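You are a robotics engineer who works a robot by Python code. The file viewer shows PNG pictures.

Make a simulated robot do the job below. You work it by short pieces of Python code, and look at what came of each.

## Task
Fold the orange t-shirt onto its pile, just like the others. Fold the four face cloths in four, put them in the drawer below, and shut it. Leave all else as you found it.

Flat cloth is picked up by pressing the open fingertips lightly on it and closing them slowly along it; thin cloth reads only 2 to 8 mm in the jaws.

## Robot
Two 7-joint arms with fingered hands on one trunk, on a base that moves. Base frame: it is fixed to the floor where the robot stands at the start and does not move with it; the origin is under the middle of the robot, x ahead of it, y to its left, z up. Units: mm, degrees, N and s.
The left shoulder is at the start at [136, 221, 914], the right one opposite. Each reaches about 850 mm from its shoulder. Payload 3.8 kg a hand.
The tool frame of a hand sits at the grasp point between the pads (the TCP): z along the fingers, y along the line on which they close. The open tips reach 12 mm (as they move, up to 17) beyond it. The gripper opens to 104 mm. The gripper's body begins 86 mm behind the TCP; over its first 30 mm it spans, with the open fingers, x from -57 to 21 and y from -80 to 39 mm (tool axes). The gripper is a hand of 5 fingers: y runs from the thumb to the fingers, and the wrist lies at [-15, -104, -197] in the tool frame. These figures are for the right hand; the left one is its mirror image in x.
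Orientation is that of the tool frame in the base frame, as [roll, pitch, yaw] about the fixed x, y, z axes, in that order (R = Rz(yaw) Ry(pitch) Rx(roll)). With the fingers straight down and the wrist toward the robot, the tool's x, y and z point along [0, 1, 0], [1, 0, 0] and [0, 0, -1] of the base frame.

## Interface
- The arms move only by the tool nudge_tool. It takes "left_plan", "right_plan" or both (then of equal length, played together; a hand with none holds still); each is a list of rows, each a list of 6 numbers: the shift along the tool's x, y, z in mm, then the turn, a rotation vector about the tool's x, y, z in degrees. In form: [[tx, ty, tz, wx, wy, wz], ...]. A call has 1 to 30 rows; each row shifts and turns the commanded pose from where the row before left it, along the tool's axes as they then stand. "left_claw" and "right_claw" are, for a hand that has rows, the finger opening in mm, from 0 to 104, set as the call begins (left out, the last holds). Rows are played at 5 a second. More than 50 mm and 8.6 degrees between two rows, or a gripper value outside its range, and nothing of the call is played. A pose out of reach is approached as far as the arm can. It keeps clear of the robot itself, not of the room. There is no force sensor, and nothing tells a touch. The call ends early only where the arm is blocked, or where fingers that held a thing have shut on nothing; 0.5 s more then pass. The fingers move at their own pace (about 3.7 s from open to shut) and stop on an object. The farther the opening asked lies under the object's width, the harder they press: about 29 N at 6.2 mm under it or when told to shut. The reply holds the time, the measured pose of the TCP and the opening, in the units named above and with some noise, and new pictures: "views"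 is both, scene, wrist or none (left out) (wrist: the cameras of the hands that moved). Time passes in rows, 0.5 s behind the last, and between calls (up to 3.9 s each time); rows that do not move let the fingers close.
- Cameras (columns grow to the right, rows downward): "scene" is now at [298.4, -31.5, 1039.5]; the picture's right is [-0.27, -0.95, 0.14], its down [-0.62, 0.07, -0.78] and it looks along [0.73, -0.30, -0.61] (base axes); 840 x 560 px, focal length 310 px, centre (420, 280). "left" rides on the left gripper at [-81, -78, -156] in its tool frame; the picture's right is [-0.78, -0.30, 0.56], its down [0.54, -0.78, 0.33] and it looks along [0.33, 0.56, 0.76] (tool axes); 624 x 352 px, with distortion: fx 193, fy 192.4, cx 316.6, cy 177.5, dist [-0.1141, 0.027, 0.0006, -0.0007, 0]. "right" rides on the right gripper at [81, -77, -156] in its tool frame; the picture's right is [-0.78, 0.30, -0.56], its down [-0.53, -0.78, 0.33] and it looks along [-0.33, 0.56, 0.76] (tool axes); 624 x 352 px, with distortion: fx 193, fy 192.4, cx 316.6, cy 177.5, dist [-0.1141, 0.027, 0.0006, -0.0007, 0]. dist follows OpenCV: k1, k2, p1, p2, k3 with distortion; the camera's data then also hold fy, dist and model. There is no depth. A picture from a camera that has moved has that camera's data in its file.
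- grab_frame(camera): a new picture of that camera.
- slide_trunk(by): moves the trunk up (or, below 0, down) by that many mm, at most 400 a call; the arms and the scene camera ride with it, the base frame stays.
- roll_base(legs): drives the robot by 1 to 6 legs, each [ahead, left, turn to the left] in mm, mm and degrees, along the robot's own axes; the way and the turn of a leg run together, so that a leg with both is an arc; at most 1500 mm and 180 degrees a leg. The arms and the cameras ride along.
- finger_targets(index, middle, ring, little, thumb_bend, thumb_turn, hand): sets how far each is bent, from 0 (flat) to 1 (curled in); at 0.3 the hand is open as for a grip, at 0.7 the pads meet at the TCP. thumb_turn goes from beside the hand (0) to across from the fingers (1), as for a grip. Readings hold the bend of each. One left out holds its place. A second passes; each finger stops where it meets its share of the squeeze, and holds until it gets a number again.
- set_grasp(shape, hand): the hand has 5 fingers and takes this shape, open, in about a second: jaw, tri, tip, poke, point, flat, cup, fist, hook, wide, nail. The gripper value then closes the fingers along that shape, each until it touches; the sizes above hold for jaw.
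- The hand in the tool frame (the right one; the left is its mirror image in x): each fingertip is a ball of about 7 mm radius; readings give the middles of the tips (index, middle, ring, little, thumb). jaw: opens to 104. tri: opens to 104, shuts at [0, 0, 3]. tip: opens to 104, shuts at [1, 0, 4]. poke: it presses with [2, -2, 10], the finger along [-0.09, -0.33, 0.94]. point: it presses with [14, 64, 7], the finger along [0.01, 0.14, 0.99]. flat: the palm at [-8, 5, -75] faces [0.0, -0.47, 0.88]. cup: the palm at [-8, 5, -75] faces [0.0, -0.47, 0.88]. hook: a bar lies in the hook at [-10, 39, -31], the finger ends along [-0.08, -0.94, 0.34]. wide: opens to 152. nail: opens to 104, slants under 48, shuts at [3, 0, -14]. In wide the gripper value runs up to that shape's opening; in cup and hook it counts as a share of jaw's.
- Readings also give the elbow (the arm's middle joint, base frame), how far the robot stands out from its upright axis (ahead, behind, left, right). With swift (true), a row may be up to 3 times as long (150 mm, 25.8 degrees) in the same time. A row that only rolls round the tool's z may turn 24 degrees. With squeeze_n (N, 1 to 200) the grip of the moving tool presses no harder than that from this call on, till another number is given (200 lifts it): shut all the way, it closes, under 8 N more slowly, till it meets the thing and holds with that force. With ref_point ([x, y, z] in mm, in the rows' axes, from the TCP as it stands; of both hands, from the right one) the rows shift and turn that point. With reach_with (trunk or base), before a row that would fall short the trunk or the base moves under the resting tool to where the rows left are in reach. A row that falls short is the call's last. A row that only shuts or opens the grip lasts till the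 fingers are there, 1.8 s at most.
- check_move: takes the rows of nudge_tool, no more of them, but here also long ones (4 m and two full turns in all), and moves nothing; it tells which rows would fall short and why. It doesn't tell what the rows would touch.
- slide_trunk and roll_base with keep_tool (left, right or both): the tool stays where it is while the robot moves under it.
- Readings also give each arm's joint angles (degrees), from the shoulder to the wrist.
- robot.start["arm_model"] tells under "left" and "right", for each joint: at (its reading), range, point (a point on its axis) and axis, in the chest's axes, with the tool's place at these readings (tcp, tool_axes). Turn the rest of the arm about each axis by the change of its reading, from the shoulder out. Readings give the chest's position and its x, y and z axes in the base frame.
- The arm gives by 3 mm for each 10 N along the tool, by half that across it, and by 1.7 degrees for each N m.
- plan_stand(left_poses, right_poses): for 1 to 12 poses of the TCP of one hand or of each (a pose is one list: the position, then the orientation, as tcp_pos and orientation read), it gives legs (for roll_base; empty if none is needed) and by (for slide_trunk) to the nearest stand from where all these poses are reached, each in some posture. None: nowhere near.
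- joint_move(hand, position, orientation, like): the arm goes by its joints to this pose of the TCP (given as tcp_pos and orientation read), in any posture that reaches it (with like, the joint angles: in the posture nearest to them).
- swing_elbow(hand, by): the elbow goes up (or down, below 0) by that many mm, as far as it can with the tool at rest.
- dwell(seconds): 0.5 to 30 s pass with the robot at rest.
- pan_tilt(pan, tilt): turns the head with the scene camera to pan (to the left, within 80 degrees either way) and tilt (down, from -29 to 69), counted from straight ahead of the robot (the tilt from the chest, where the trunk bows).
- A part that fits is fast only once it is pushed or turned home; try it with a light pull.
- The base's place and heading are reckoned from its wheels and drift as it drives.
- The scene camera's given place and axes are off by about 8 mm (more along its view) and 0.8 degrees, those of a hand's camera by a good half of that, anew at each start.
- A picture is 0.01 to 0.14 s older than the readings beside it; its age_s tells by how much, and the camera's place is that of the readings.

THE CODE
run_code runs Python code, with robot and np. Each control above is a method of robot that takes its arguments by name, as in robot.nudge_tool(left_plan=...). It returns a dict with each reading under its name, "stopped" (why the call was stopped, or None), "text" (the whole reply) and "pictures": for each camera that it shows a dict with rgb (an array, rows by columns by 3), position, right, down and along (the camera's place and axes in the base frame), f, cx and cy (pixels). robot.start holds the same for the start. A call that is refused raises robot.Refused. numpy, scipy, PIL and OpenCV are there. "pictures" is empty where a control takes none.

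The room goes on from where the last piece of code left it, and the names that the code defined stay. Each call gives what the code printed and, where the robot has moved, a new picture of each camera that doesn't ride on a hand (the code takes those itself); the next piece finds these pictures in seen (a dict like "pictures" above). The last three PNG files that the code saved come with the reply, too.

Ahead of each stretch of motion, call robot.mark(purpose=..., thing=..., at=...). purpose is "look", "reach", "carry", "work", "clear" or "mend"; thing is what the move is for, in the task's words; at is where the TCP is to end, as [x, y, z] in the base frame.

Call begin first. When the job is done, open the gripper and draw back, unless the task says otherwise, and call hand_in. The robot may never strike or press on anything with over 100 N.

Request:
begin()

```text
The code runs in /workdir/runs/start0.
clock: 0.0
left_tcp_pos: [569.7, -13.5, 982.9]
left_orientation: [-179.9, -0.2, 89.7]
left_finger_gap: 103.7
left_shape: jaw
left_bend: [0.3, 0.3, 0.3, 0.3, 0.3, 0.97]
left_fingertips: [[-6.8, 57.3, 3.7], [11.2, 59.4, 3.7], [26.9, 59.8, 0.5], [42.7, 56.4, -19.6], [0.4, -59.4, 2.4]]
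left_joint angles: [148.4, 20.6, -81.5, 90.9, 85.3, -96.8, 69.2]
left_elbow: [374.1, 296.9, 1067.1]
right_tcp_pos: [374.3, -477.6, 869.8]
right_orientation: [-179.8, 0.3, 90.6]
right_finger_gap: 103.7
right_shape: jaw
right_bend: [0.3, 0.3, 0.3, 0.3, 0.3, 0.97]
right_fingertips: [[6.2, 57.3, 2.4], [-11.2, 59.0, 3.7], [-27.4, 59.0, -1.4], [-43.2, 57.3, -19.4], [0.5, -59.0, 2.0]]
right_joint angles: [-25.2, 58.8, 96.9, 125.0, 94.2, -97.1, 3.4]
right_elbow: [34.3, -486.2, 837.9]
trunk travel left (down, up): [-33.0, 424.0]
robot x, y, heading: [0.8, 2.7, -0.1]
stands out: [650.0, 320.0, 360.0, 540.0]
chest position: [100.3, -0.1, 931.3]
chest axes: [[0.8939, 0.0001, -0.4483], [-0.0001, 1.0, 0.0001], [0.4483, -0.0001, 0.8939]]
head pan, tilt: [-17.7, 12.5]
at 0 s; pictures: scene
```

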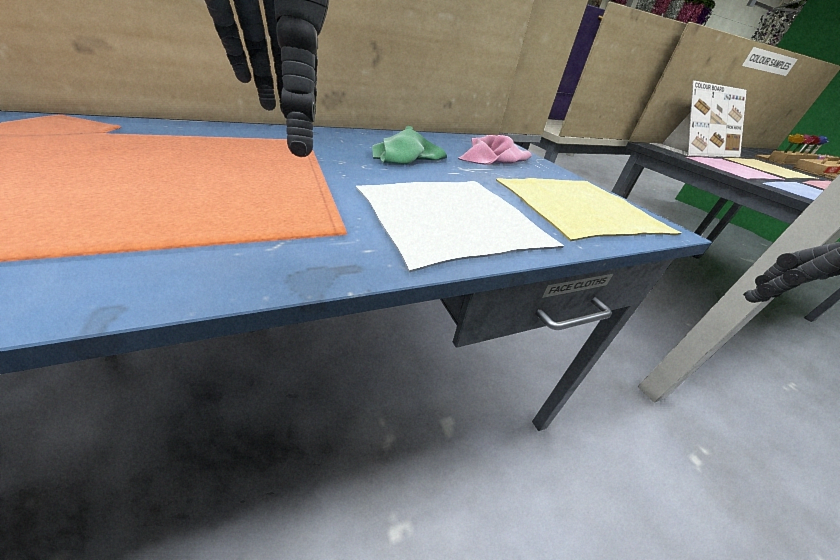

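```python
import json
from PIL import Image
s=robot.start
for k,v in s.items():
    if k not in('pictures','text'): print(k,v)
print(s['pictures'].keys())
for c in ['scene','left','right']:
    r=robot.grab_frame(camera=c)
    p=r['pictures'][c]
    print(c,{k:v for k,v in p.items() if k!='rgb'})
    Image.fromarray(p['rgb']).save(f'{c}.png')
```

```text
stopped None
clock 0.0
left_tcp_pos [569.7, -13.5, 982.9]
left_orientation [-179.9, -0.2, 89.7]
left_finger_gap 103.7
left_shape jaw
left_bend [0.3, 0.3, 0.3, 0.3, 0.3, 0.97]
left_fingertips [[-6.8, 57.3, 3.7], [11.2, 59.4, 3.7], [26.9, 59.8, 0.5], [42.7, 56.4, -19.6], [0.4, -59.4, 2.4]]
left_joint angles [148.4, 20.6, -81.5, 90.9, 85.3, -96.8, 69.2]
left_elbow [374.1, 296.9, 1067.1]
right_tcp_pos [374.3, -477.6, 869.8]
right_orientation [-179.8, 0.3, 90.6]
right_finger_gap 103.7
right_shape jaw
right_bend [0.3, 0.3, 0.3, 0.3, 0.3, 0.97]
right_fingertips [[6.2, 57.3, 2.4], [-11.2, 59.0, 3.7], [-27.4, 59.0, -1.4], [-43.2, 57.3, -19.4], [0.5, -59.0, 2.0]]
right_joint angles [-25.2, 58.8, 96.9, 125.0, 94.2, -97.1, 3.4]
right_elbow [34.3, -486.2, 837.9]
trunk travel left (down, up) [-33.0, 424.0]
robot x, y, heading [0.8, 2.7, -0.1]
stands out [650.0, 320.0, 360.0, 540.0]
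chest position [100.3, -0.1, 931.3]
chest axes [[0.8939, 0.0001, -0.4483], [-0.0001, 1.0, 0.0001], [0.4483, -0.0001, 0.8939]]
head pan, tilt [-17.7, 12.5]
arm_model {'left': {'at': [148.43, 20.64, -81.46, 90.92, 85.27, -96.77, 69.22], 'range': [[-66.0, 170.0], [-23.0, 147.0], [-147.0, 147.0], [2.0, 144.0], [-164.0, 164.0], [-115.0, 115.0], [-172.0, 172.0]], 'point': [[39.6, 152.2, 0.1], [39.6, 221.2, 0.1], [82.5, 252.1, 70.0], [184.2, 296.8, 244.1], [203.8, 209.1, 305.8], [214.5, 1.5, 386.6], [263.7, 1.5, 362.1]], 'axis': [[0.0, -1.0, 0.0001], [-0.8522, 0.0001, 0.5232], [-0.4896, -0.3526, -0.7975], [0.8701, -0.139, -0.4728], [-0.048, 0.9309, -0.3621], [-0.417, -0.3481, -0.8396], [-0.8956, 0.0002, 0.4448]], 'slides': [False, False, False, False, False, False, False], 'tcp': [396.1, -13.3, 256.9], 'tool_axes': [[0.0034, 1.0, 0.0063], [0.8942, -0.0058, 0.4476], [0.4476, 0.0041, -0.8942]]}, 'right': {'at': [-25.16, 58.8, 96.91, 125.0, 94.21, -97.07, 3.41], 'range': [[-66.0, 170.0], [-23.0, 147.0], [-147.0, 147.0], [2.0, 144.0], [-164.0, 164.0], [-115.0, 115.0], [-172.0, 172.0]], 'point': [[39.6, -152.0, 0.1], [39.6, -221.0, 0.2], [20.3, -295.9, -40.9], [-17.3, -486.0, -112.5], [16.6, -508.2, -11.3], [90.7, -492.7, 198.5], [139.9, -492.6, 173.9]], 'axis': [[0.0, -1.0, 0.0001], [-0.9053, 0.0001, 0.4249], [-0.2201, -0.8554, -0.4689], [-0.9424, 0.0624, 0.3286], [0.3325, 0.0694, 0.9405], [0.0334, -0.9975, 0.0618], [0.8944, 0.0022, -0.4472]], 'slides': [False, False, False, False, False, False, False], 'tcp': [272.0, -477.6, 68.3], 'tool_axes': [[-0.0068, 0.9999, -0.0086], [0.8954, 0.0099, 0.4452], [0.4452, -0.0047, -0.8954]]}}
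dict_keys(['scene', 'right', 'left'])
scene {'position': array([ 298.4,  -31.5, 1039.5]), 'right': array([-0.2717, -0.9527,  0.1362]), 'down': array([-0.622 ,  0.0659, -0.7802]), 'along': array([ 0.7344, -0.2967, -0.6105]), 'f': 310.1, 'cx': 420.0, 'cy': 280.0, 'age_s': 0.043}
left {'position': array([ 492.1,  -95. , 1138.6]), 'right': array([-0.2999, -0.7716, -0.561 ]), 'down': array([-0.7752,  0.5398, -0.3281]), 'along': array([ 0.556 ,  0.3365, -0.76  ]), 'f': 193.0, 'cx': 316.6, 'cy': 177.5, 'fy': 192.4, 'dist': array([-0.1141,  0.027 ,  0.0006, -0.0007,  0.    ]), 'model': 'radial', 'age_s': 0.033}
right {'position': array([ 297.6, -395.8, 1024.4]), 'right': array([ 0.3074, -0.7709,  0.5579]), 'down': array([-0.7717, -0.545 , -0.3278]), 'along': array([ 0.5568, -0.3297, -0.7624]), 'f': 193.0, 'cx': 316.6, 'cy': 177.5, 'fy': 192.4, 'dist': array([-0.1141,  0.027 ,  0.0006, -0.0007,  0.    ]), 'model': 'radial', 'age_s': 0.042}
at 0 s; pictures: scene.png, left.png, right.png
```

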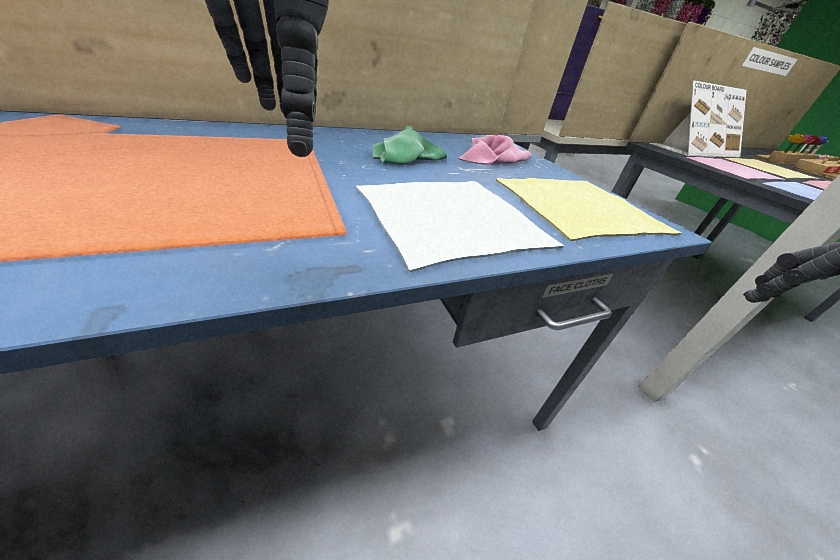

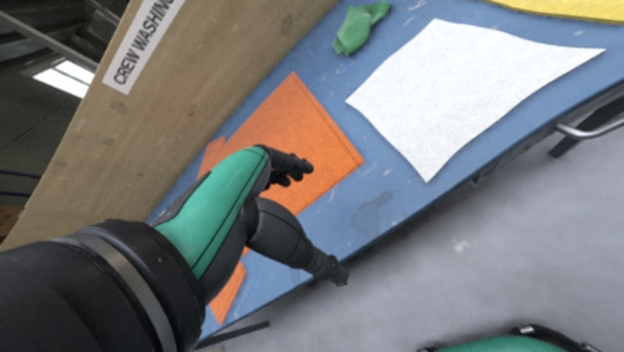

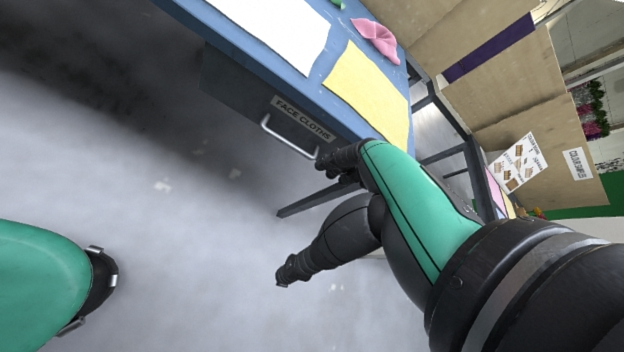

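```python
import cv2, pickle
from scipy.spatial.transform import Rotation as Rot
PICS={}
def keep(name,p):
    PICS[name]=p
    Image.fromarray(p['rgb']).save(f'{name}.png')
    return p
for c in ['scene','left','right']:
    PICS['s0_'+c]=robot.grab_frame(camera=c)['pictures'][c]
robot.mark(purpose='look',thing='orange t-shirt and its pile',at=[569.7,-13.5,982.9])
r=robot.pan_tilt(pan=35,tilt=12)
print(r['text'])
PICS['s1']=r['pictures']['scene']
```

```text
clock: 1.6
left_tcp_pos: [569.7, -13.5, 982.9]
left_orientation: [-179.9, -0.2, 89.7]
left_finger_gap: 103.7
left_shape: jaw
left_bend: [0.3, 0.3, 0.3, 0.3, 0.3, 0.97]
left_fingertips: [[-6.8, 57.3, 3.7], [11.2, 59.4, 3.7], [26.9, 59.8, 0.5], [42.7, 56.4, -19.6], [0.4, -59.4, 2.4]]
left_joint angles: [148.4, 20.6, -81.5, 90.9, 85.3, -96.8, 69.2]
left_elbow: [374.1, 296.9, 1067.1]
right_tcp_pos: [374.3, -477.7, 869.8]
right_orientation: [-179.8, 0.3, 90.6]
right_finger_gap: 103.7
right_shape: jaw
right_bend: [0.3, 0.3, 0.3, 0.3, 0.3, 0.97]
right_fingertips: [[6.2, 57.3, 2.4], [-11.2, 59.0, 3.7], [-27.4, 59.0, -1.4], [-43.2, 57.3, -19.4], [0.5, -59.0, 2.0]]
right_joint angles: [-25.2, 58.8, 96.9, 125.0, 94.2, -97.1, 3.4]
right_elbow: [34.3, -486.2, 837.9]
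trunk travel left (down, up): [-33.0, 424.0]
robot x, y, heading: [0.8, 2.7, -0.1]
stands out: [650.0, 320.0, 360.0, 540.0]
chest position: [100.3, -0.1, 931.3]
chest axes: [[0.8939, 0.0001, -0.4483], [-0.0001, 1.0, 0.0001], [0.4483, -0.0001, 0.8939]]
head pan, tilt: [35.0, 12.0]
at 2 s; pictures: scene
```

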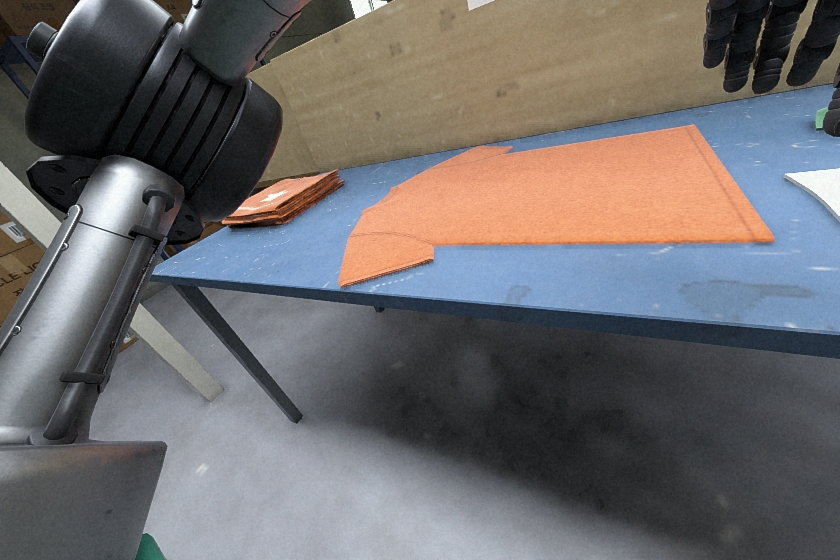

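```python
def ray(p,u,v):
    if 'dist' in p:
        K=np.array([[p['f'],0,p['cx']],[0,p['fy'],p['cy']],[0,0,1.]])
        xy=cv2.undistortPointsIter(np.array([[[u,v]]],float),K,np.array(p['dist']),None,None,(3,100,1e-9))[0,0]
    else: xy=np.array([(u-p['cx'])/p['f'],(v-p['cy'])/p['f']])
    d=xy[0]*np.array(p['right'])+xy[1]*np.array(p['down'])+np.array(p['along'])
    return np.array(p['position'],float),d/np.linalg.norm(d)
def onz(p,u,v,z):
    o,d=ray(p,u,v); return o+d*(z-o[2])/d[2]
def proj(p,X):
    X=np.asarray(X,float); D=X-np.array(p['position'])
    x=D@p['right'];y=D@p['down'];z=D@p['along']
    z=np.where(z<1,np.nan,z)
    x=x/z;y=y/z
    if 'dist' in p:
        k1,k2,p1,p2,k3=p['dist'];r2=x*x+y*y
        x=np.where(r2>6,np.nan,x)
        f=1+k1*r2+k2*r2*r2
        x,y=x*f+2*p1*x*y+p2*(r2+2*x*x),y*f+p1*(r2+2*y*y)+2*p2*x*y
        return np.stack([p['f']*x+p['cx'],p['fy']*y+p['cy']],-1)
    return np.stack([p['f']*x+p['cx'],p['f']*y+p['cy']],-1)
def tri(obs):
    A=np.zeros((3,3));b=np.zeros(3);rs=[]
    for p,u,v in obs:
        o,d=ray(p,u,v);M=np.eye(3)-np.outer(d,d);A+=M;b+=M@o;rs.append((o,M))
    X=np.linalg.solve(A,b)
    return X.round(1),[round(float(np.linalg.norm(M@(X-o))),1) for o,M in rs]
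def ortho(p,x0,x1,y0,y1,z,s=1.0,name=None,grid=50):
    # picture: up = +x, left = +y
    H=int((x1-x0)*s);W=int((y1-y0)*s)
    xs=x1-(np.arange(H)+.5)/s; ys=y1-(np.arange(W)+.5)/s
    X=np.stack(list(np.meshgrid(xs,ys,indexing='ij'))+[np.full((H,W),z)],-1)
    uv=np.nan_to_num(proj(p,X),nan=-100).astype(np.float32)
    im=cv2.remap(p['rgb'],uv[...,0],uv[...,1],cv2.INTER_CUBIC)
    if grid:
        ov=im.copy()
        for x in range(int(np.ceil(x0/grid))*grid,int(x1),grid):
            r=int((x1-x)*s);cv2.line(ov,(0,r),(W,r),(0,0,0),1)
        for y in range(int(np.ceil(y0/grid))*grid,int(y1),grid):
            c=int((y1-y)*s);cv2.line(ov,(c,0),(c,H),(0,0,0),1)
        im=cv2.addWeighted(im,.8,ov,.2,0)
        g=grid*2 if s*grid<45 else grid
        for x in range(int(np.ceil(x0/g))*g,int(x1),g):
            cv2.putText(im,str(x),(2,int((x1-x)*s)+4),0,.4,(255,255,0),1,cv2.LINE_AA)
        for y in range(int(np.ceil(y0/g))*g,int(y1),g):
            cv2.putText(im,str(y),(int((y1-y)*s)-14,12),0,.4,(255,255,0),1,cv2.LINE_AA)
    if name: Image.fromarray(im).save(name+'.png')
    return im
def crop(p,u0,v0,u1,v1,k=4,name='crop'):
    im=cv2.resize(p['rgb'][v0:v1,u0:u1],None,fx=k,fy=k,interpolation=cv2.INTER_CUBIC)
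    st=10 if k>=5 else 20
    for u in range((u0//st+1)*st,u1,st):
        cv2.line(im,(int((u-u0+.5)*k),0),(int((u-u0+.5)*k),6),(255,0,0),1);cv2.putText(im,str(u),(int((u-u0+.5)*k)-12,17),0,.38,(255,0,0),1,cv2.LINE_AA)
    for v in range((v0//st+1)*st,v1,st):
        cv2.line(im,(0,int((v-v0+.5)*k)),(6,int((v-v0+.5)*k)),(255,0,0),1);cv2.putText(im,str(v),(8,int((v-v0+.5)*k)+4),0,.38,(255,0,0),1,cv2.LINE_AA)
    if name: Image.fromarray(im).save(name+'.png')
    return im
S=PICS['s0_scene'];L=PICS['s0_left'];R=PICS['s0_right'];S1=PICS['s1']
print('white near-left',tri([(S,409,270),(L,427,182)]))
print('white far-left',tri([(S,356,186),(L,345,100)]))
print('white far-right',tri([(S,477,181),(L,435,19),(R,331,25)]))
print('white near-right',tri([(S,563,246),(L,606,49),(R,307,78)]))
print('yellow near-left',tri([(S,571,239),(R,322,84)]))
print('yellow far-left',tri([(S,497,179),(R,350,40)]))
print('shirt hem near',tri([(S,346,234),(L,363,162),(S1,774,241)]))
print('shirt hem far',tri([(L,293,71),(S1,695,125)]))
print('sleeve',tri([(L,221,325),(S1,340,287)]))
crop(S1,200,140,400,250,5,'crop')
```

```text
white near-left (array([ 598.1, -131.4,  809.1]), [3.9, 3.9])
white far-left (array([887.4, -99.8, 799. ]), [4.1, 4.1])
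white far-right (array([ 898.4, -362. ,  813.1]), [4.0, 3.5, 1.7])
white near-right (array([ 633.3, -396.9,  810.4]), [1.9, 2.2, 2.8])
yellow near-left (array([ 647.6, -425. ,  812.3]), [1.8, 1.8])
yellow far-left (array([ 915.8, -425.1,  812. ]), [1.5, 1.5])
shirt hem near (array([700.1, -59.5, 805.9]), [8.2, 5.0, 3.5])
shirt hem far (array([1198.7,  -10.9,  798.4]), [0.2, 0.2])
sleeve (array([522.8, 442.5, 806. ]), [5.5, 5.5])
at 2 s; pictures: crop.png
```

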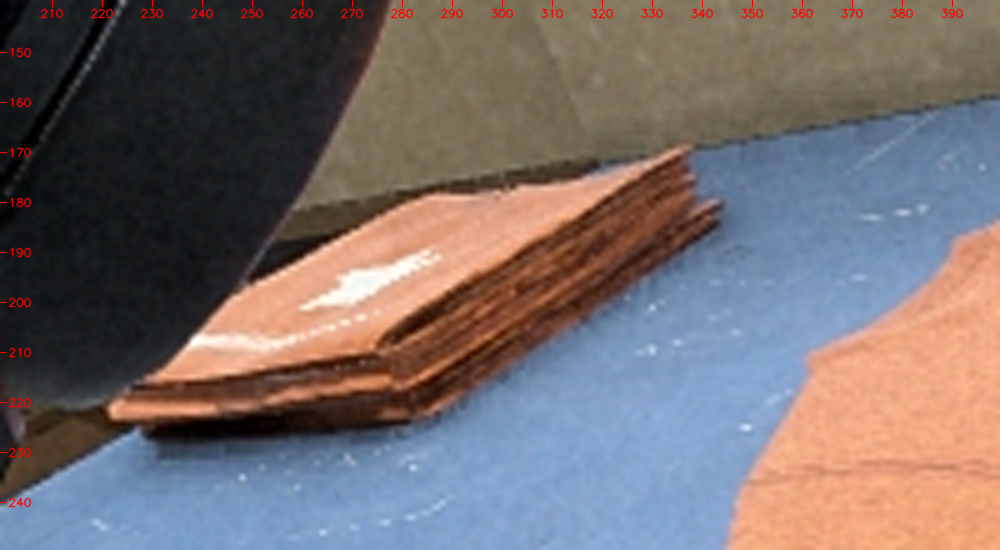

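```python
ZT=808
ortho(S1,400,1500,-200,1300,ZT,.8,'o1')
ortho(S,400,1500,-900,400,ZT,.8,'o2')
crop(PICS['s0_left'],60,0,400,200,3,'crop')
```

```text
at 2 s; pictures: o1.png, o2.png, crop.png
```

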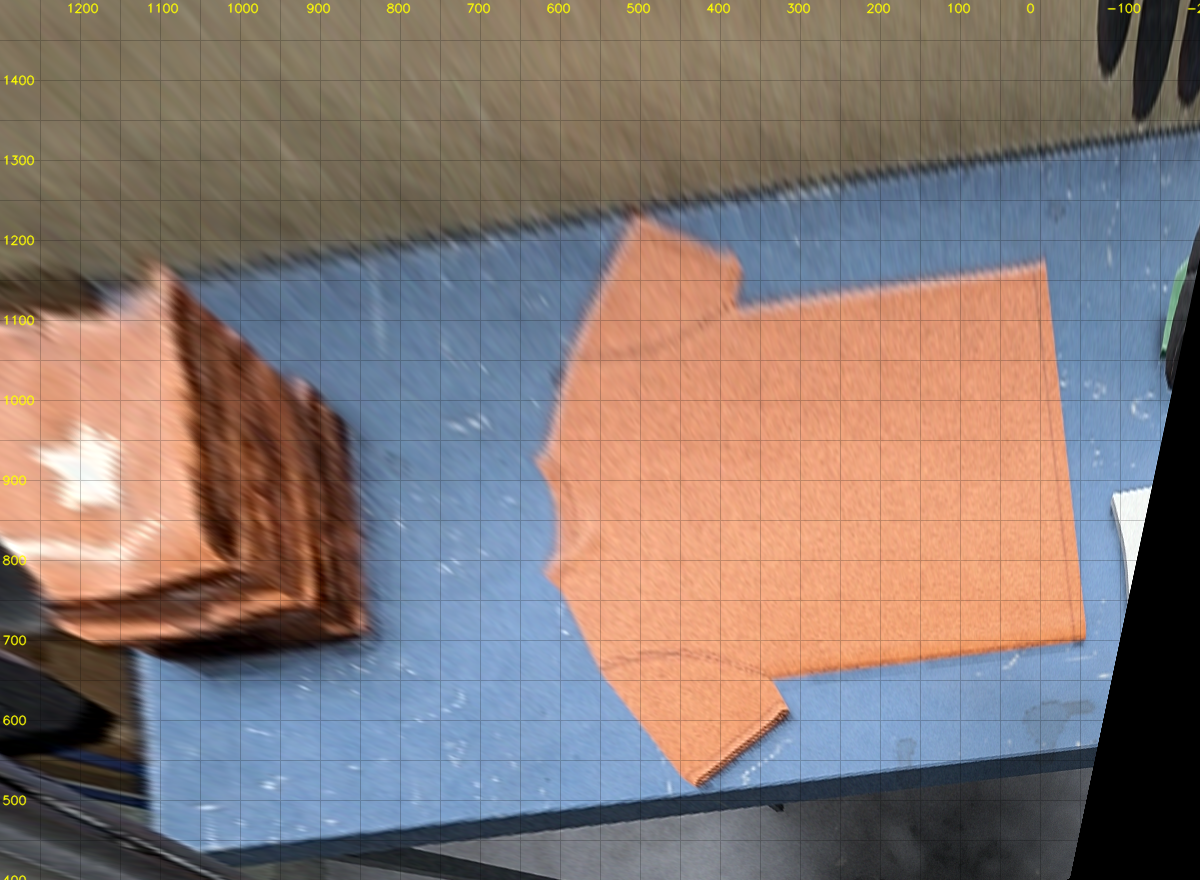

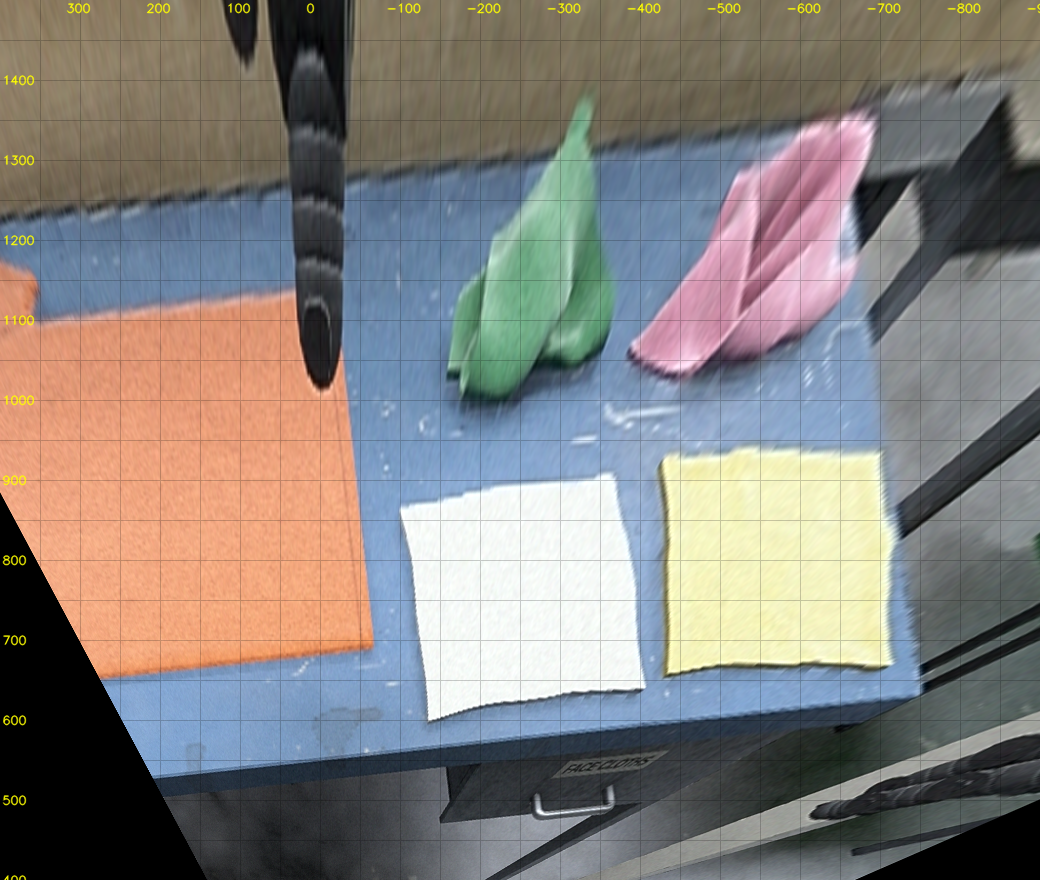

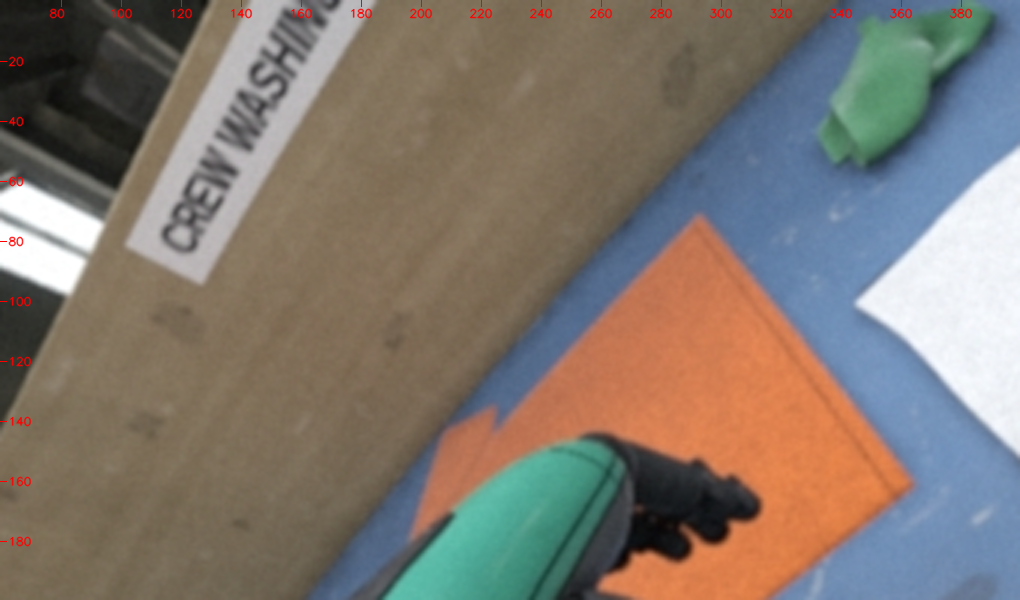

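```python
AM=robot.start['arm_model']
def Rm(o): return Rot.from_euler('xyz',o,degrees=True).as_matrix()
def eul(R): return Rot.from_matrix(R).as_euler('xyz',degrees=True)
def rv(v): return Rot.from_rotvec(np.radians(v)).as_matrix()
def fk_chest(h,q):
    m=AM[h];Rr=np.eye(3);t=np.zeros(3);pts=[];axs=[]
    for i in range(7):
        a=np.array(m['axis'][i]);p=np.array(m['point'][i])
        pts.append(Rr@p+t);axs.append(Rr@a)
        Ri=rv(a/np.linalg.norm(a)*(q[i]-m['at'][i]))
        t=Rr@(p-Ri@p)+t;Rr=Rr@Ri
    return Rr@np.array(m['tcp'])+t,Rr@np.array(m['tool_axes']).T,np.array(pts),np.array(axs)
st=robot.start
Cp=np.array(st['chest position']);Cr=np.array(st['chest axes']).T
for h in['left','right']:
    p,R_,pts,axs=fk_chest(h,st[h+'_joint angles'])
    print(h,(Cr@p+Cp).round(1),eul(Cr@R_).round(1));print((pts@Cr.T+Cp).round(0))
    p,R_,pts,axs=fk_chest(h,[0]*7);print('zero',p.round(0),pts.round(0),axs.round(2))
TH=np.radians(6.2)
def T2B(u,v,z): return np.array([u*np.cos(TH)-v*np.sin(TH),u*np.sin(TH)+v*np.cos(TH),z])
for u in (700,918,1140):
    r=robot.plan_stand(left_poses=[list(T2B(u,440,812))+[180,0,96.2]],right_poses=[list(T2B(u,-100,812))+[180,0,96.2]])
    print(u,r['text'] if r else r)
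# base outline seen from the hand cameras
print(onz(R,117,270,100),onz(R,85,250,200),onz(L,530,327,100))
print('table leg foot',onz(S,540,430,0),onz(S1,297,422,0),onz(S1,380,311,0),'post',onz(S,655,400,0),onz(S1,212,400,0))
```

```text
left [569.5 -13.4 982.8] [-179.9   -0.3   89.7]
[[1.360e+02 1.520e+02 9.140e+02]
 [1.360e+02 2.210e+02 9.140e+02]
 [2.050e+02 2.520e+02 9.570e+02]
 [3.740e+02 2.960e+02 1.067e+03]
 [4.200e+02 2.090e+02 1.113e+03]
 [4.660e+02 1.000e+00 1.180e+03]
 [4.990e+02 1.000e+00 1.136e+03]]
zero [   5.  206. -840.] [[  40.  152.    0.]
 [  40.  221.    0.]
 [  40.  221.  -88.]
 [  69.  221. -292.]
 [  40.  221. -397.]
 [  40.  221. -620.]
 [  40.  221. -675.]] [[ 0. -1.  0.]
 [ 1.  0.  0.]
 [-0.  0.  1.]
 [-0. -1.  0.]
 [-0.  0.  1.]
 [-0. -1.  0.]
 [-0.  0.  1.]]
right [ 374.  -477.7  870.1] [-179.7    0.3   90.6]
[[ 136. -152.  914.]
 [ 136. -221.  914.]
 [ 100. -296.  886.]
 [  34. -486.  839.]
 [ 110. -508.  914.]
 [ 271. -493. 1068.]
 [ 303. -493. 1024.]]
zero [   5. -206. -840.] [[  40. -152.    0.]
 [  40. -221.    0.]
 [  40. -221.  -87.]
 [  69. -221. -292.]
 [  40. -221. -397.]
 [  40. -221. -620.]
 [  40. -221. -675.]] [[ 0. -1.  0.]
 [-1.  0. -0.]
 [ 0. -0. -1.]
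 [-0. -1.  0.]
 [ 0. -0. -1.]
 [-0. -1.  0.]
 [ 0. -0. -1.]]
700 legs: [[0.0, 75.0, 0.0]]
by: 0.0
918 legs: [[225.0, 75.0, 0.0]]
by: 0.0
1140 legs: [[450.0, 225.0, 0.0]]
by: 100.0
[ 170.7115122  -237.01535503  100.        ] [ 203.48747189 -154.5735873   200.        ] [ 193.68195509 -188.79572698  100.        ]
table leg foot [ 663.41762963 -735.6511395     0.        ] [ 480.01084438 1135.82082532    0.        ] [1167.90925176 1217.99081989    0.        ] post [  668.11309132 -1307.33235933     0.        ] [ 364.64135827 1694.62278023    0.        ]
at 2 s; pictures: scene
```

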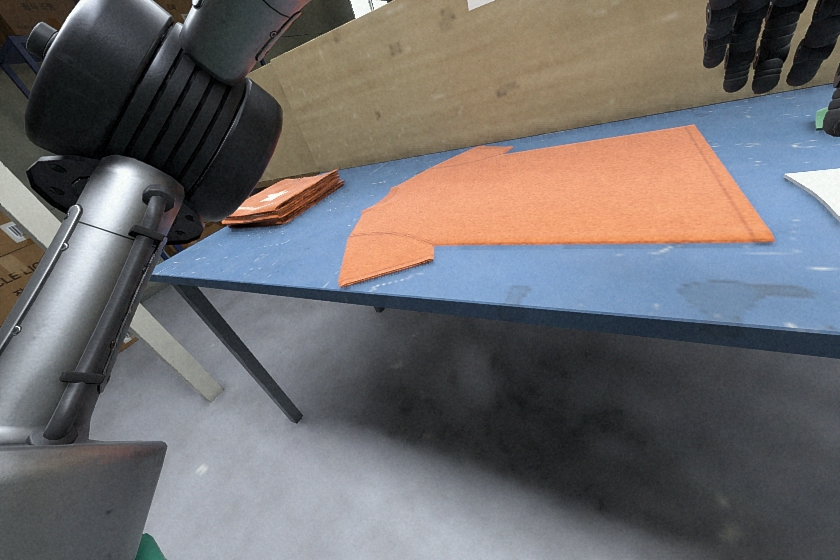

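```python
ST=dict(robot.start)
LOG=[]
def upd(r,show=True):
    global ST
    for k,v in r.items():
        if k not in('pictures','text'): ST[k]=v
    LOG.append({k:v for k,v in r.items() if k not in('pictures',)})
    if r.get('stopped'): print('STOPPED',r['stopped'])
    if show: brief()
    return r
def brief():
    print('t',ST['clock'],'base',ST['robot x, y, heading'],'chest',ST['chest position'],'pitch',round(np.degrees(np.arcsin(-ST['chest axes'][0][2])),1),'travel',ST['trunk travel left (down, up)'],'out',ST['stands out'],'head',ST['head pan, tilt'])
    for h in('left','right'):
        print(' ',h,ST[h+'_tcp_pos'],ST[h+'_orientation'],'gap',ST[h+'_finger_gap'],'q',ST[h+'_joint angles'],'elb',ST[h+'_elbow'])
robot.mark(purpose='reach',thing='orange t-shirt',at=[569.7,-13.5,982.9])
r=upd(robot.slide_trunk(by=300,keep_tool='both'))
print(r['text'][-300:])
```

```text
t 6.8 base [0.8, 2.7, -0.1] chest [-17.7, -0.2, 1261.1] pitch 2.4 travel [-333.0, 124.0] out [650.0, 320.0, 350.0, 540.0] head [35.0, 12.0]
  left [569.3, -13.7, 981.6] [180.0, -0.3, 89.8] gap 103.7 q [99.2, 15.4, -112.1, 84.0, 59.8, -60.3, 82.3] elb [309.9, 271.9, 1283.0]
  right [374.0, -477.9, 868.9] [-179.8, 0.0, 90.3] gap 103.7 q [-36.2, 55.6, 26.6, 107.4, 59.6, -46.1, 0.0] elb [-52.9, -469.1, 1123.0]
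, -469.1, 1123.0]
trunk travel left (down, up): [-333.0, 124.0]
robot x, y, heading: [0.8, 2.7, -0.1]
stands out: [650.0, 320.0, 350.0, 540.0]
chest position: [-17.7, -0.2, 1261.1]
chest axes: [[0.9991, 0.0001, -0.0422], [-0.0001, 1.0, 0.0001], [0.0422, -0.0001, 0.9991]]
head pan, tilt: [35.0, 12.0]
at 7 s; pictures: scene
```

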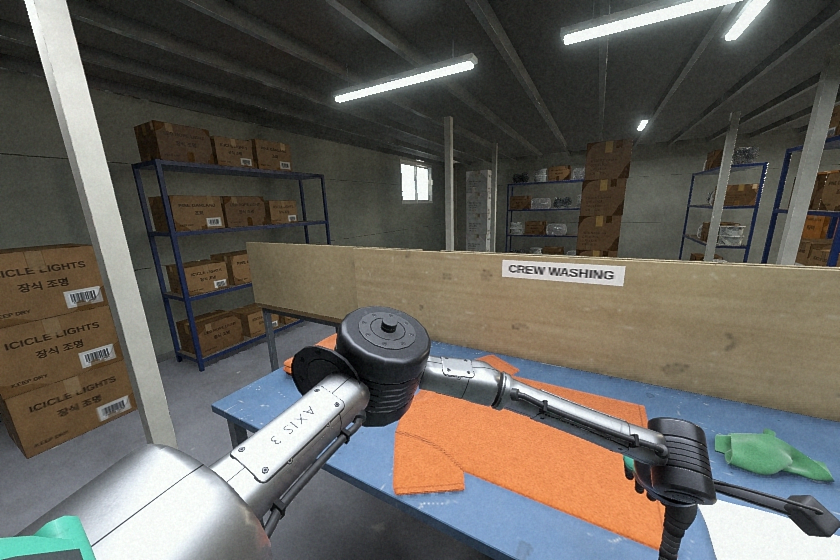

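```python
from scipy.interpolate import PchipInterpolator, CubicSpline
from scipy.spatial.transform import Slerp
CMD={}
def sync(h=None):
    for k in([h] if h else ['left','right']):
        CMD[k]=(np.array(ST[k+'_tcp_pos'],float),Rm(ST[k+'_orientation']))
def B2T(X):
    X=np.asarray(X,float);return np.stack([X[...,0]*np.cos(TH)+X[...,1]*np.sin(TH),-X[...,0]*np.sin(TH)+X[...,1]*np.cos(TH),X[...,2]],-1)
def rows_from(h,poses,start=None):
    p,R=start or CMD[h];rows=[]
    for p2,R2 in poses:
        rows.append([float(x) for x in list(R.T@(p2-p))+list(Rot.from_matrix(R.T@R2).as_rotvec(degrees=True))]);p,R=p2,R2
    return rows
def sample(wps,step=40,rstep=7,n=None,ease=True):
    # wps: dict hand -> list of (pos,R), equal length, start included
    hs=list(wps);m=len(wps[hs[0]]);seg=np.zeros(m-1)
    for h in hs:
        for i in range(m-1):
            (a,Ra),(b,Rb)=wps[h][i],wps[h][i+1]
            seg[i]=max(seg[i],np.linalg.norm(b-a)/step,np.degrees(Rot.from_matrix(Ra.T@Rb).magnitude())/rstep,1e-3)
    s=np.r_[0,np.cumsum(seg)]
    N=n or int(np.ceil(s[-1]+(1.5 if ease else 0)))
    while True:
        w=np.ones(N)
        if ease and N>=3:
            w[0]=w[-1]=.45
            if N>=6: w[1]=w[-2]=.8
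        t=np.minimum(np.cumsum(w)/w.sum()*s[-1],s[-1]);out={};ok=True
        for h in hs:
            P=np.array([x[0] for x in wps[h]]);f=PchipInterpolator(s,P)
            sl=Slerp(s,Rot.from_matrix([x[1] for x in wps[h]]))
            out[h]=[(f(x),sl(x).as_matrix()) for x in t]
            rr=np.array(rows_from(h,out[h],wps[h][0]))
            if np.linalg.norm(rr[:,:3],axis=1).max()>49 or np.linalg.norm(rr[:,3:],axis=1).max()>8.4: ok=False
        if ok: return out
        N+=1
def play(poses,claw={},views=None,show=True,**kw):
    hs=list(poses);N=len(poses[hs[0]]);r=None
    k=int(np.ceil(N/30));sz=int(np.ceil(N/k))
    for i in range(0,N,sz):
        a=dict(kw)
        for h in hs:
            a[h+'_plan']=rows_from(h,poses[h][i:i+sz])
            if h in claw and i==0: a[h+'_claw']=claw[h]
        if views and i+sz>=N: a['views']=views
        r=upd(robot.nudge_tool(**a),False)
        for h in hs: CMD[h]=poses[h][i:i+sz][-1]
        if r.get('stopped'):
            print(r['text'][:600]);sync();break
    if show:
        for h in hs:
            d=np.array(ST[h+'_tcp_pos'])-CMD[h][0]
            print(h,'T',B2T(ST[h+'_tcp_pos']).round(1),'err',d.round(1),'rot',round(np.degrees(Rot.from_matrix(CMD[h][1].T@Rm(ST[h+'_orientation'])).magnitude()),1),'gap',ST[h+'_finger_gap'],'q',np.round(ST[h+'_joint angles']),'elb',B2T(ST[h+'_elbow']).round(0),'t',ST['clock'])
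    return r
def mk(left=None,right=None,step=40,rstep=7,n=None,ease=True):
    w={}
    if left: w['left']=[CMD['left']]+list(left)
    if right: w['right']=[CMD['right']]+list(right)
    return sample(w,step,rstep,n,ease)
def chk(poses):
    a={h+'_plan':rows_from(h,poses[h][:30]) for h in poses}
    r=robot.check_move(**a);print(r['text'][:700]);return r
def go(left=None,right=None,step=40,rstep=7,n=None,ease=True,**kw):
    return play(mk(left,right,step,rstep,n,ease),**kw)
sync()
ps=mk(left=[(np.array([400,270,940.]),Rm([180,0,90]))],right=[(np.array([400,-280,940.]),Rm([180,0,90]))])
chk(ps)
robot.mark(purpose='reach',thing='orange t-shirt',at=[400,270,940])
play(ps,claw={'left':50,'right':50})
print(ST['left_fingertips'],ST['right_fingertips'])
r=upd(robot.pan_tilt(pan=25,tilt=42));PICS['s2']=r['pictures']['scene']
```

```text
every row is in reach
left fingertips at the last pose, as now bent (base frame): [[459.0, 264.0, 939.0], [460.0, 281.0, 938.0], [461.0, 298.0, 942.0], [458.0, 313.0, 961.0], [342.0, 271.0, 940.0]]
right fingertips at the last pose, as now bent (base frame): [[457.0, -273.0, 938.0], [458.0, -290.0, 937.0], [458.0, -307.0, 941.0], [456.0, -322.0, 960.0], [340.0, -279.0, 939.0]]
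left T [427.7 225.5 941.5] err [0.8 0.4 1.5] rot 0.4 gap 49.6 q [ 103.   83. -125.  132.   37.  -52.   69.] elb [ 136.  496. 1254.] t 9.3
right T [ 366.6 -320.9  941.1] err [-0.9  0.6  1.1] rot 0.5 gap 48.9 q [-10.  56.  -2. 132.  33. -71.  36.] elb [ -34. -461. 1093.] t 9.3
[[-5.6, 32.2, 3.5], [10.8, 31.4, 3.8], [26.8, 33.2, -0.3], [42.0, 34.9, -11.5], [-0.4, -33.1, 2.8]] [[6.3, 32.3, 4.6], [-10.2, 32.5, 3.3], [-27.1, 33.2, 0.7], [-42.3, 34.8, -11.4], [-0.1, -34.1, 3.1]]
t 10.6 base [0.8, 2.7, -0.1] chest [-17.5, -0.0, 1261.8] pitch 2.4 travel [-333.0, 124.0] out [470.0, 320.0, 580.0, 540.0] head [25.0, 42.0]
  left [401.2, 270.6, 941.2] [-180.0, 0.2, 89.8] gap 49.6 q [102.7, 83.3, -125.3, 132.1, 37.0, -51.6, 69.3] elb [81.9, 508.1, 1253.9]
  right [399.1, -279.3, 940.8] [-179.8, 0.3, 90.4] gap 48.9 q [-9.9, 55.8, -1.8, 132.1, 33.3, -70.9, 36.4] elb [15.8, -462.0, 1092.9]
at 11 s; pictures: scene
```

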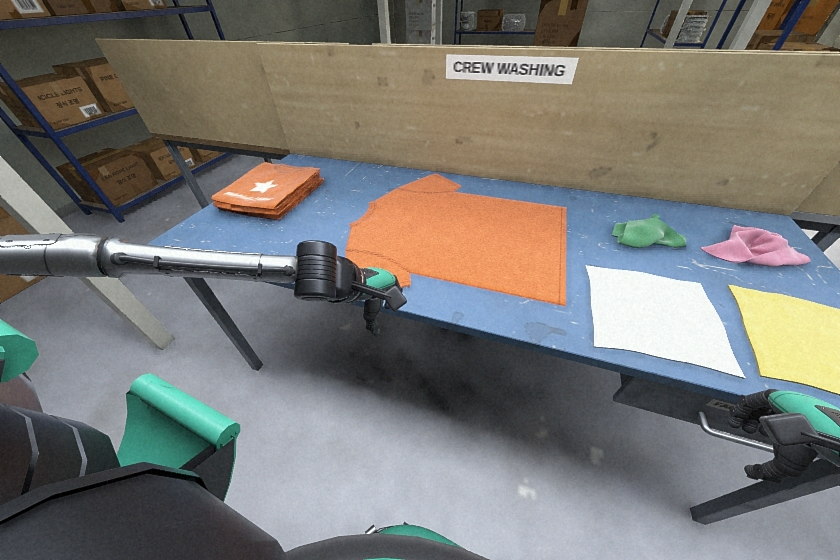

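```python
def orthoT(p,u0,u1,v0,v1,z,s=1.0,name=None,grid=50,marks=()):
    q=dict(p);Rz=rv([0,0,-np.degrees(TH)])
    for k in('position','right','down','along'): q[k]=Rz@np.array(p[k])
    im=ortho(q,u0,u1,v0,v1,z,s,None,grid)
    for m in marks: cv2.drawMarker(im,(int((v1-m[1])*s),int((u1-m[0])*s)),(255,0,255),cv2.MARKER_CROSS,10,1)
    if name: Image.fromarray(im).save(name+'.png')
    return im
def pT(p,u,v,z=None): return B2T(onz(p,u,v,ZT if z is None else z)).round(1)
S2=PICS['s2']
for n,o in dict(hem_near=[(S2,566,304),(S,346,234),(S1,774,241)],hem_far=[(S2,566,207),(S1,695,125)],wfl=[(S2,586,265),(S,356,186)],wnl=[(S2,593,346),(S,409,270)],wnr=[(S2,745,377),(S,563,246)],neck=[(S2,369,203),(S1,390,188)],slv=[(S2,435,174),(S1,475,146)]).items():
    X,e=tri(o);print(n,B2T(X).round(1),e)
orthoT(S2,450,1400,-850,1150,ZT,.7,'o1')
crop(S2,195,145,345,235,7,'crop')
```

```text
hem_near [ 723.6 -147.8  784.2] [1.1, 3.0, 4.1]
hem_far [1189.5 -141.3  798.3] [0.9, 0.9]
wfl [ 892.6 -202.4  788.4] [1.6, 1.6]
wnl [ 597.  -204.4  795.3] [2.6, 2.6]
wnr [ 606.6 -487.3  798.8] [3.5, 3.5]
neck [1005.7  544.1  799.3] [0.3, 0.3]
slv [1283.2  376.4  807.5] [3.3, 3.3]
at 11 s; pictures: o1.png, crop.png
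```

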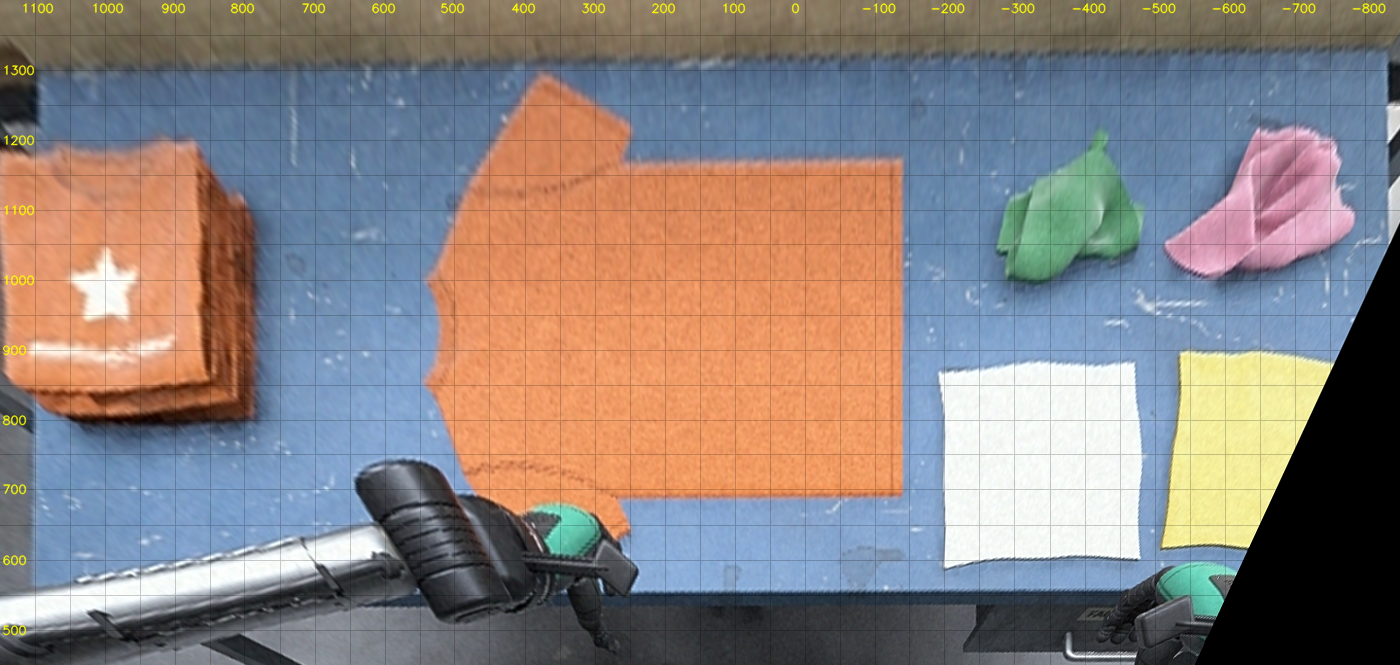

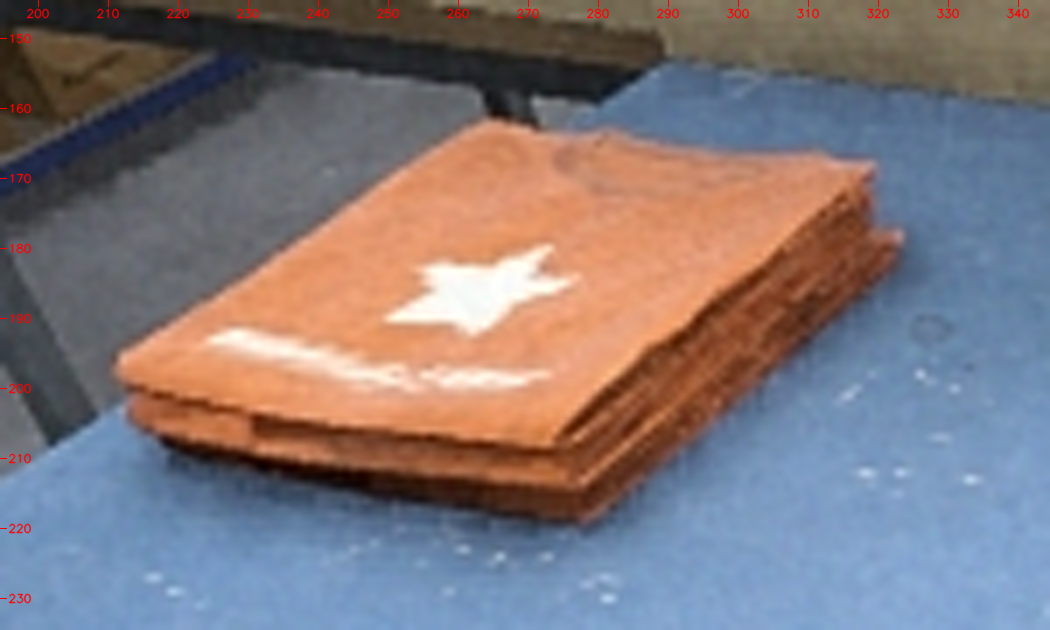

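```python
def leg_to(u,v,hd):
    # one leg (an arc) from the reckoned place to table place u,v and heading hd (base frame)
    x,y,h=ST['robot x, y, heading'];t=T2B(u,v,0)[:2]-[x,y];dh=hd-h
    a=np.radians(h+dh/2);c=np.array([[np.cos(a),np.sin(a)],[-np.sin(a),np.cos(a)]])@t
    if abs(dh)>1e-3: c=c*(np.radians(dh)/2)/np.sin(np.radians(dh)/2)
    return [float(c[0]),float(c[1]),float(dh)]
for c in ['left','right']:
    PICS['s2_'+c]=robot.grab_frame(camera=c)['pictures'][c]
lg=leg_to(320,170,6.2);print(lg)
robot.mark(purpose='reach',thing='orange t-shirt',at=list(T2B(720,440,940)))
r=upd(robot.roll_base(legs=[lg]));sync();PICS['s3']=r['pictures']['scene']
print(r['text'][-200:])
print(B2T(list(ST['robot x, y, heading'][:2])+[0]))
for c in ['left','right']:
    keep('s3_'+c,robot.grab_frame(camera=c)['pictures'][c])
```

```text
[309.3882880381578, 184.76665884077553, 6.3]
t 13.3 base [303.4, 202.6, 6.3] chest [285.4, 201.3, 1261.9] pitch 2.5 travel [-333.0, 124.0] out [470.0, 370.0, 580.0, 540.0] head [25.0, 42.1]
  left [671.3, 515.8, 940.0] [-179.8, 0.3, 96.1] gap 49.6 q [102.8, 83.3, -125.3, 132.1, 37.1, -51.6, 69.3] elb [326.1, 716.0, 1254.0]
  right [729.5, -31.0, 940.4] [-179.6, 0.4, 96.7] gap 48.9 q [-9.9, 55.9, -1.8, 132.0, 33.3, -70.9, 36.4] elb [367.1, -256.0, 1093.1]
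]
stands out: [470.0, 370.0, 580.0, 540.0]
chest position: [285.4, 201.3, 1261.9]
chest axes: [[0.993, 0.1096, -0.0443], [-0.1098, 0.994, -0.0012], [0.0439, 0.006, 0.999]]
head pan, tilt: [25.0, 42.1]
[323.50607194 168.64798078   0.        ]
at 13 s; pictures: scene, s3_left.png, s3_right.png
```

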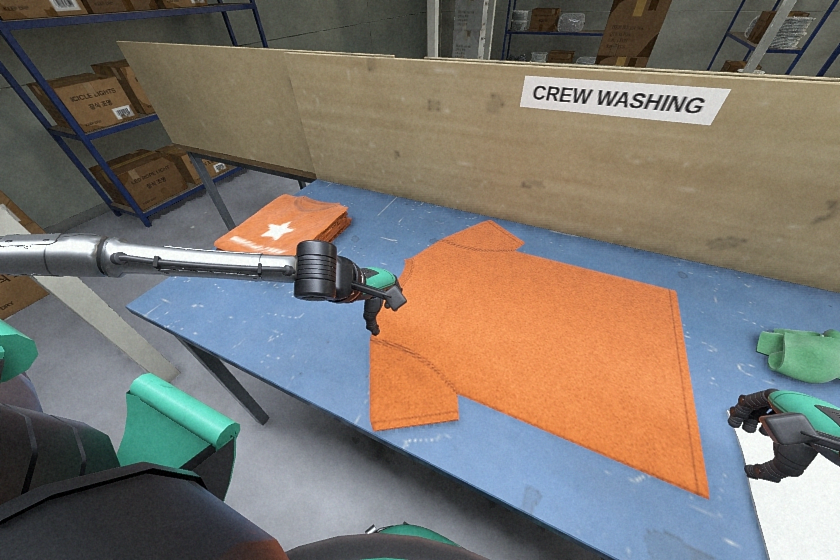

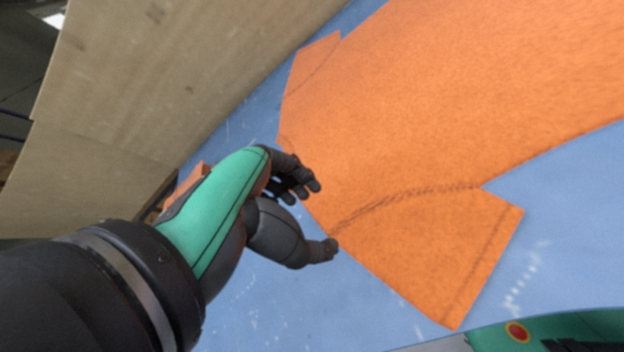

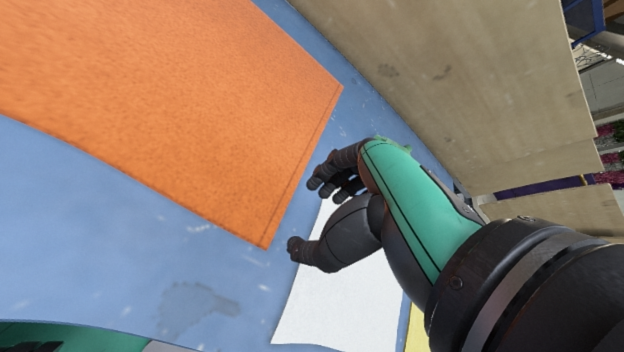

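```python
from scipy.optimize import least_squares
def subpix(p,u,v,kind='o',w=4):
    im=p['rgb'].astype(np.float32)
    g=im[...,0]-im[...,2] if kind=='o' else im[...,0]
    g=cv2.GaussianBlur(g,(0,0),0.8)
    c=cv2.cornerSubPix(g,np.array([[[u,v]]],np.float32),(w,w),(-1,-1),(3,50,1e-3))[0,0]
    return c if np.hypot(c[0]-u,c[1]-v)<3.5 else np.array([u,v],float)
OBS={
'hem_near':[('s0_scene',346,234),('s1',774,241),('s2',566,304),('s0_left',364,162),('s3',710,497),('s3_right',266,250)],
'hem_far':[('s1',695,125),('s2',566,207),('s0_left',293,71),('s3',677,291),('s3_right',343,87)],
'slv_n_tip':[('s1',340,287),('s0_left',221,325),('s3',372,431),('s3_left',455,331)],
'slv_n_low':[('s1',434,261),('s3',458,420),('s3_left',525,211)],
'pit_n':[('s1',433,245),('s3',457,392),('s3_left',480,187)],
'slv_f_low':[('s1',512,147),('s2',461,187),('s3',523,244),('s3_left',339,29),('s0_left',225,135)],
'slv_f_tip':[('s2',435,174),('s3',491,220),('s3_left',298,49)],
'wfl':[('s0_scene',356,186),('s0_left',345,100),('s1',783,174),('s2',586,265)],
'wnl':[('s0_scene',409,270),('s0_left',427,182),('s2',593,346),('s3_right',271,344)],
'wfr':[('s0_scene',477,181),('s0_left',435,19),('s0_right',331,25),('s2',701,282)],
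'wnr':[('s0_scene',563,246),('s0_left',606,49),('s0_right',307,78),('s2',745,377)],
'ynl':[('s0_scene',571,239),('s0_right',322,84),('s2',760,376)],
'yfl':[('s0_scene',497,179),('s0_right',350,40),('s2',728,285)],
}
OB2={k:[(n,*subpix(PICS[n],u,v,'w' if k[0] in 'w' else 'o')) for n,u,v in o] for k,o in OBS.items()}
def camof(n): return 'left' if n.endswith('left') else 'right' if n.endswith('right') else 'scene'
def corr(p,c):
    A=np.array([p['right'],p['down'],p['along']]).T
    q=dict(p);q['position']=np.array(p['position'])+A@c[:3];A2=A@rv(c[3:6])
    q['right'],q['down'],q['along']=A2.T;return q
def shift(p,d,cen):
    q=dict(p);Rz=rv([0,0,d[2]]);cen=np.array([cen[0],cen[1],0])
    q['position']=Rz@(np.array(p['position'])-cen)+cen+[d[0],d[1],0]
    for k in('right','down','along'): q[k]=Rz@np.array(p[k])
    return q
names=list(OB2)
def res(x):
    C={'scene':x[0:6],'left':x[6:12],'right':x[12:18]};d=x[18:21];z=x[21];P=x[22:].reshape(-1,2);r=[]
    for i,k in enumerate(names):
        for n,u,v in OB2[k]:
            p=corr(PICS[n],C[camof(n)])
            if not n.startswith('s3'): p=shift(p,d,(0,0))
            r+=list((proj(p,[P[i,0],P[i,1],z])-[u,v])/(1.0))
    r+=list(x[0:3]/[5,5,8])+list(x[3:6]/.5)
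    for j in(6,12): r+=list(x[j:j+3]/3.5)+list(x[j+3:j+6]/.4)
    r+=list(d/[8,8,.4])
    return np.array(r)
x0=np.r_[np.zeros(21),803,np.ravel([onz(PICS[OB2[k][0][0]],*OB2[k][0][1:],803)[:2] for k in names])]
sol=least_squares(res,x0,loss='soft_l1');x=sol.x
print('rms',np.sqrt(np.mean(sol.fun**2)));print(x[:22].round(2))
print('sd z',np.sqrt(np.linalg.inv(sol.jac.T@sol.jac)[21,21]))
for k,P in zip(names,x[22:].reshape(-1,2)): print(k,B2T([*P,x[21]]).round(1))
CAL={'scene':x[0:6].copy(),'left':x[6:12].copy(),'right':x[12:18].copy()};ZT=x[21]
def cp(n): return corr(PICS[n],CAL[camof(n)])
orthoT(cp('s3'),450,1400,-450,1150,ZT,.85,'o1')
crop(PICS['s3'],200,180,370,270,6,'crop')
```

```text
rms 0.5780263560023291
[-7.9000e+00  1.7900e+00 -6.6100e+00  5.1000e-01 -6.0000e-02  5.1000e-01
 -5.1000e-01 -9.6000e-01 -8.5000e-01 -1.0000e-01 -4.0000e-02 -4.2000e-01
  8.4500e+00  1.7300e+00  3.8000e+00 -1.7000e-01  3.6000e-01 -9.0000e-02
  3.8900e+00  3.2700e+00 -1.7000e-01  8.0588e+02]
sd z 2.9869939119959668
hem_near [ 696.9 -132.6  805.9]
hem_far [1188.2 -138.1  805.9]
slv_n_tip [572.2 394.3 805.9]
slv_n_low [655.6 259.3 805.9]
pit_n [700.3 278.9 805.9]
slv_f_low [1248.   256.7  805.9]
slv_f_tip [1332.1  386.3  805.9]
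wfl [ 873.  -187.2  805.9]
wnl [ 589.5 -191.3  805.9]
wfr [ 881.7 -467.9  805.9]
wnr [ 598.6 -471.1  805.9]
ynl [ 614.5 -501.2  805.9]
yfl [ 896.5 -532.5  805.9]
at 13 s; pictures: o1.png, crop.png
```

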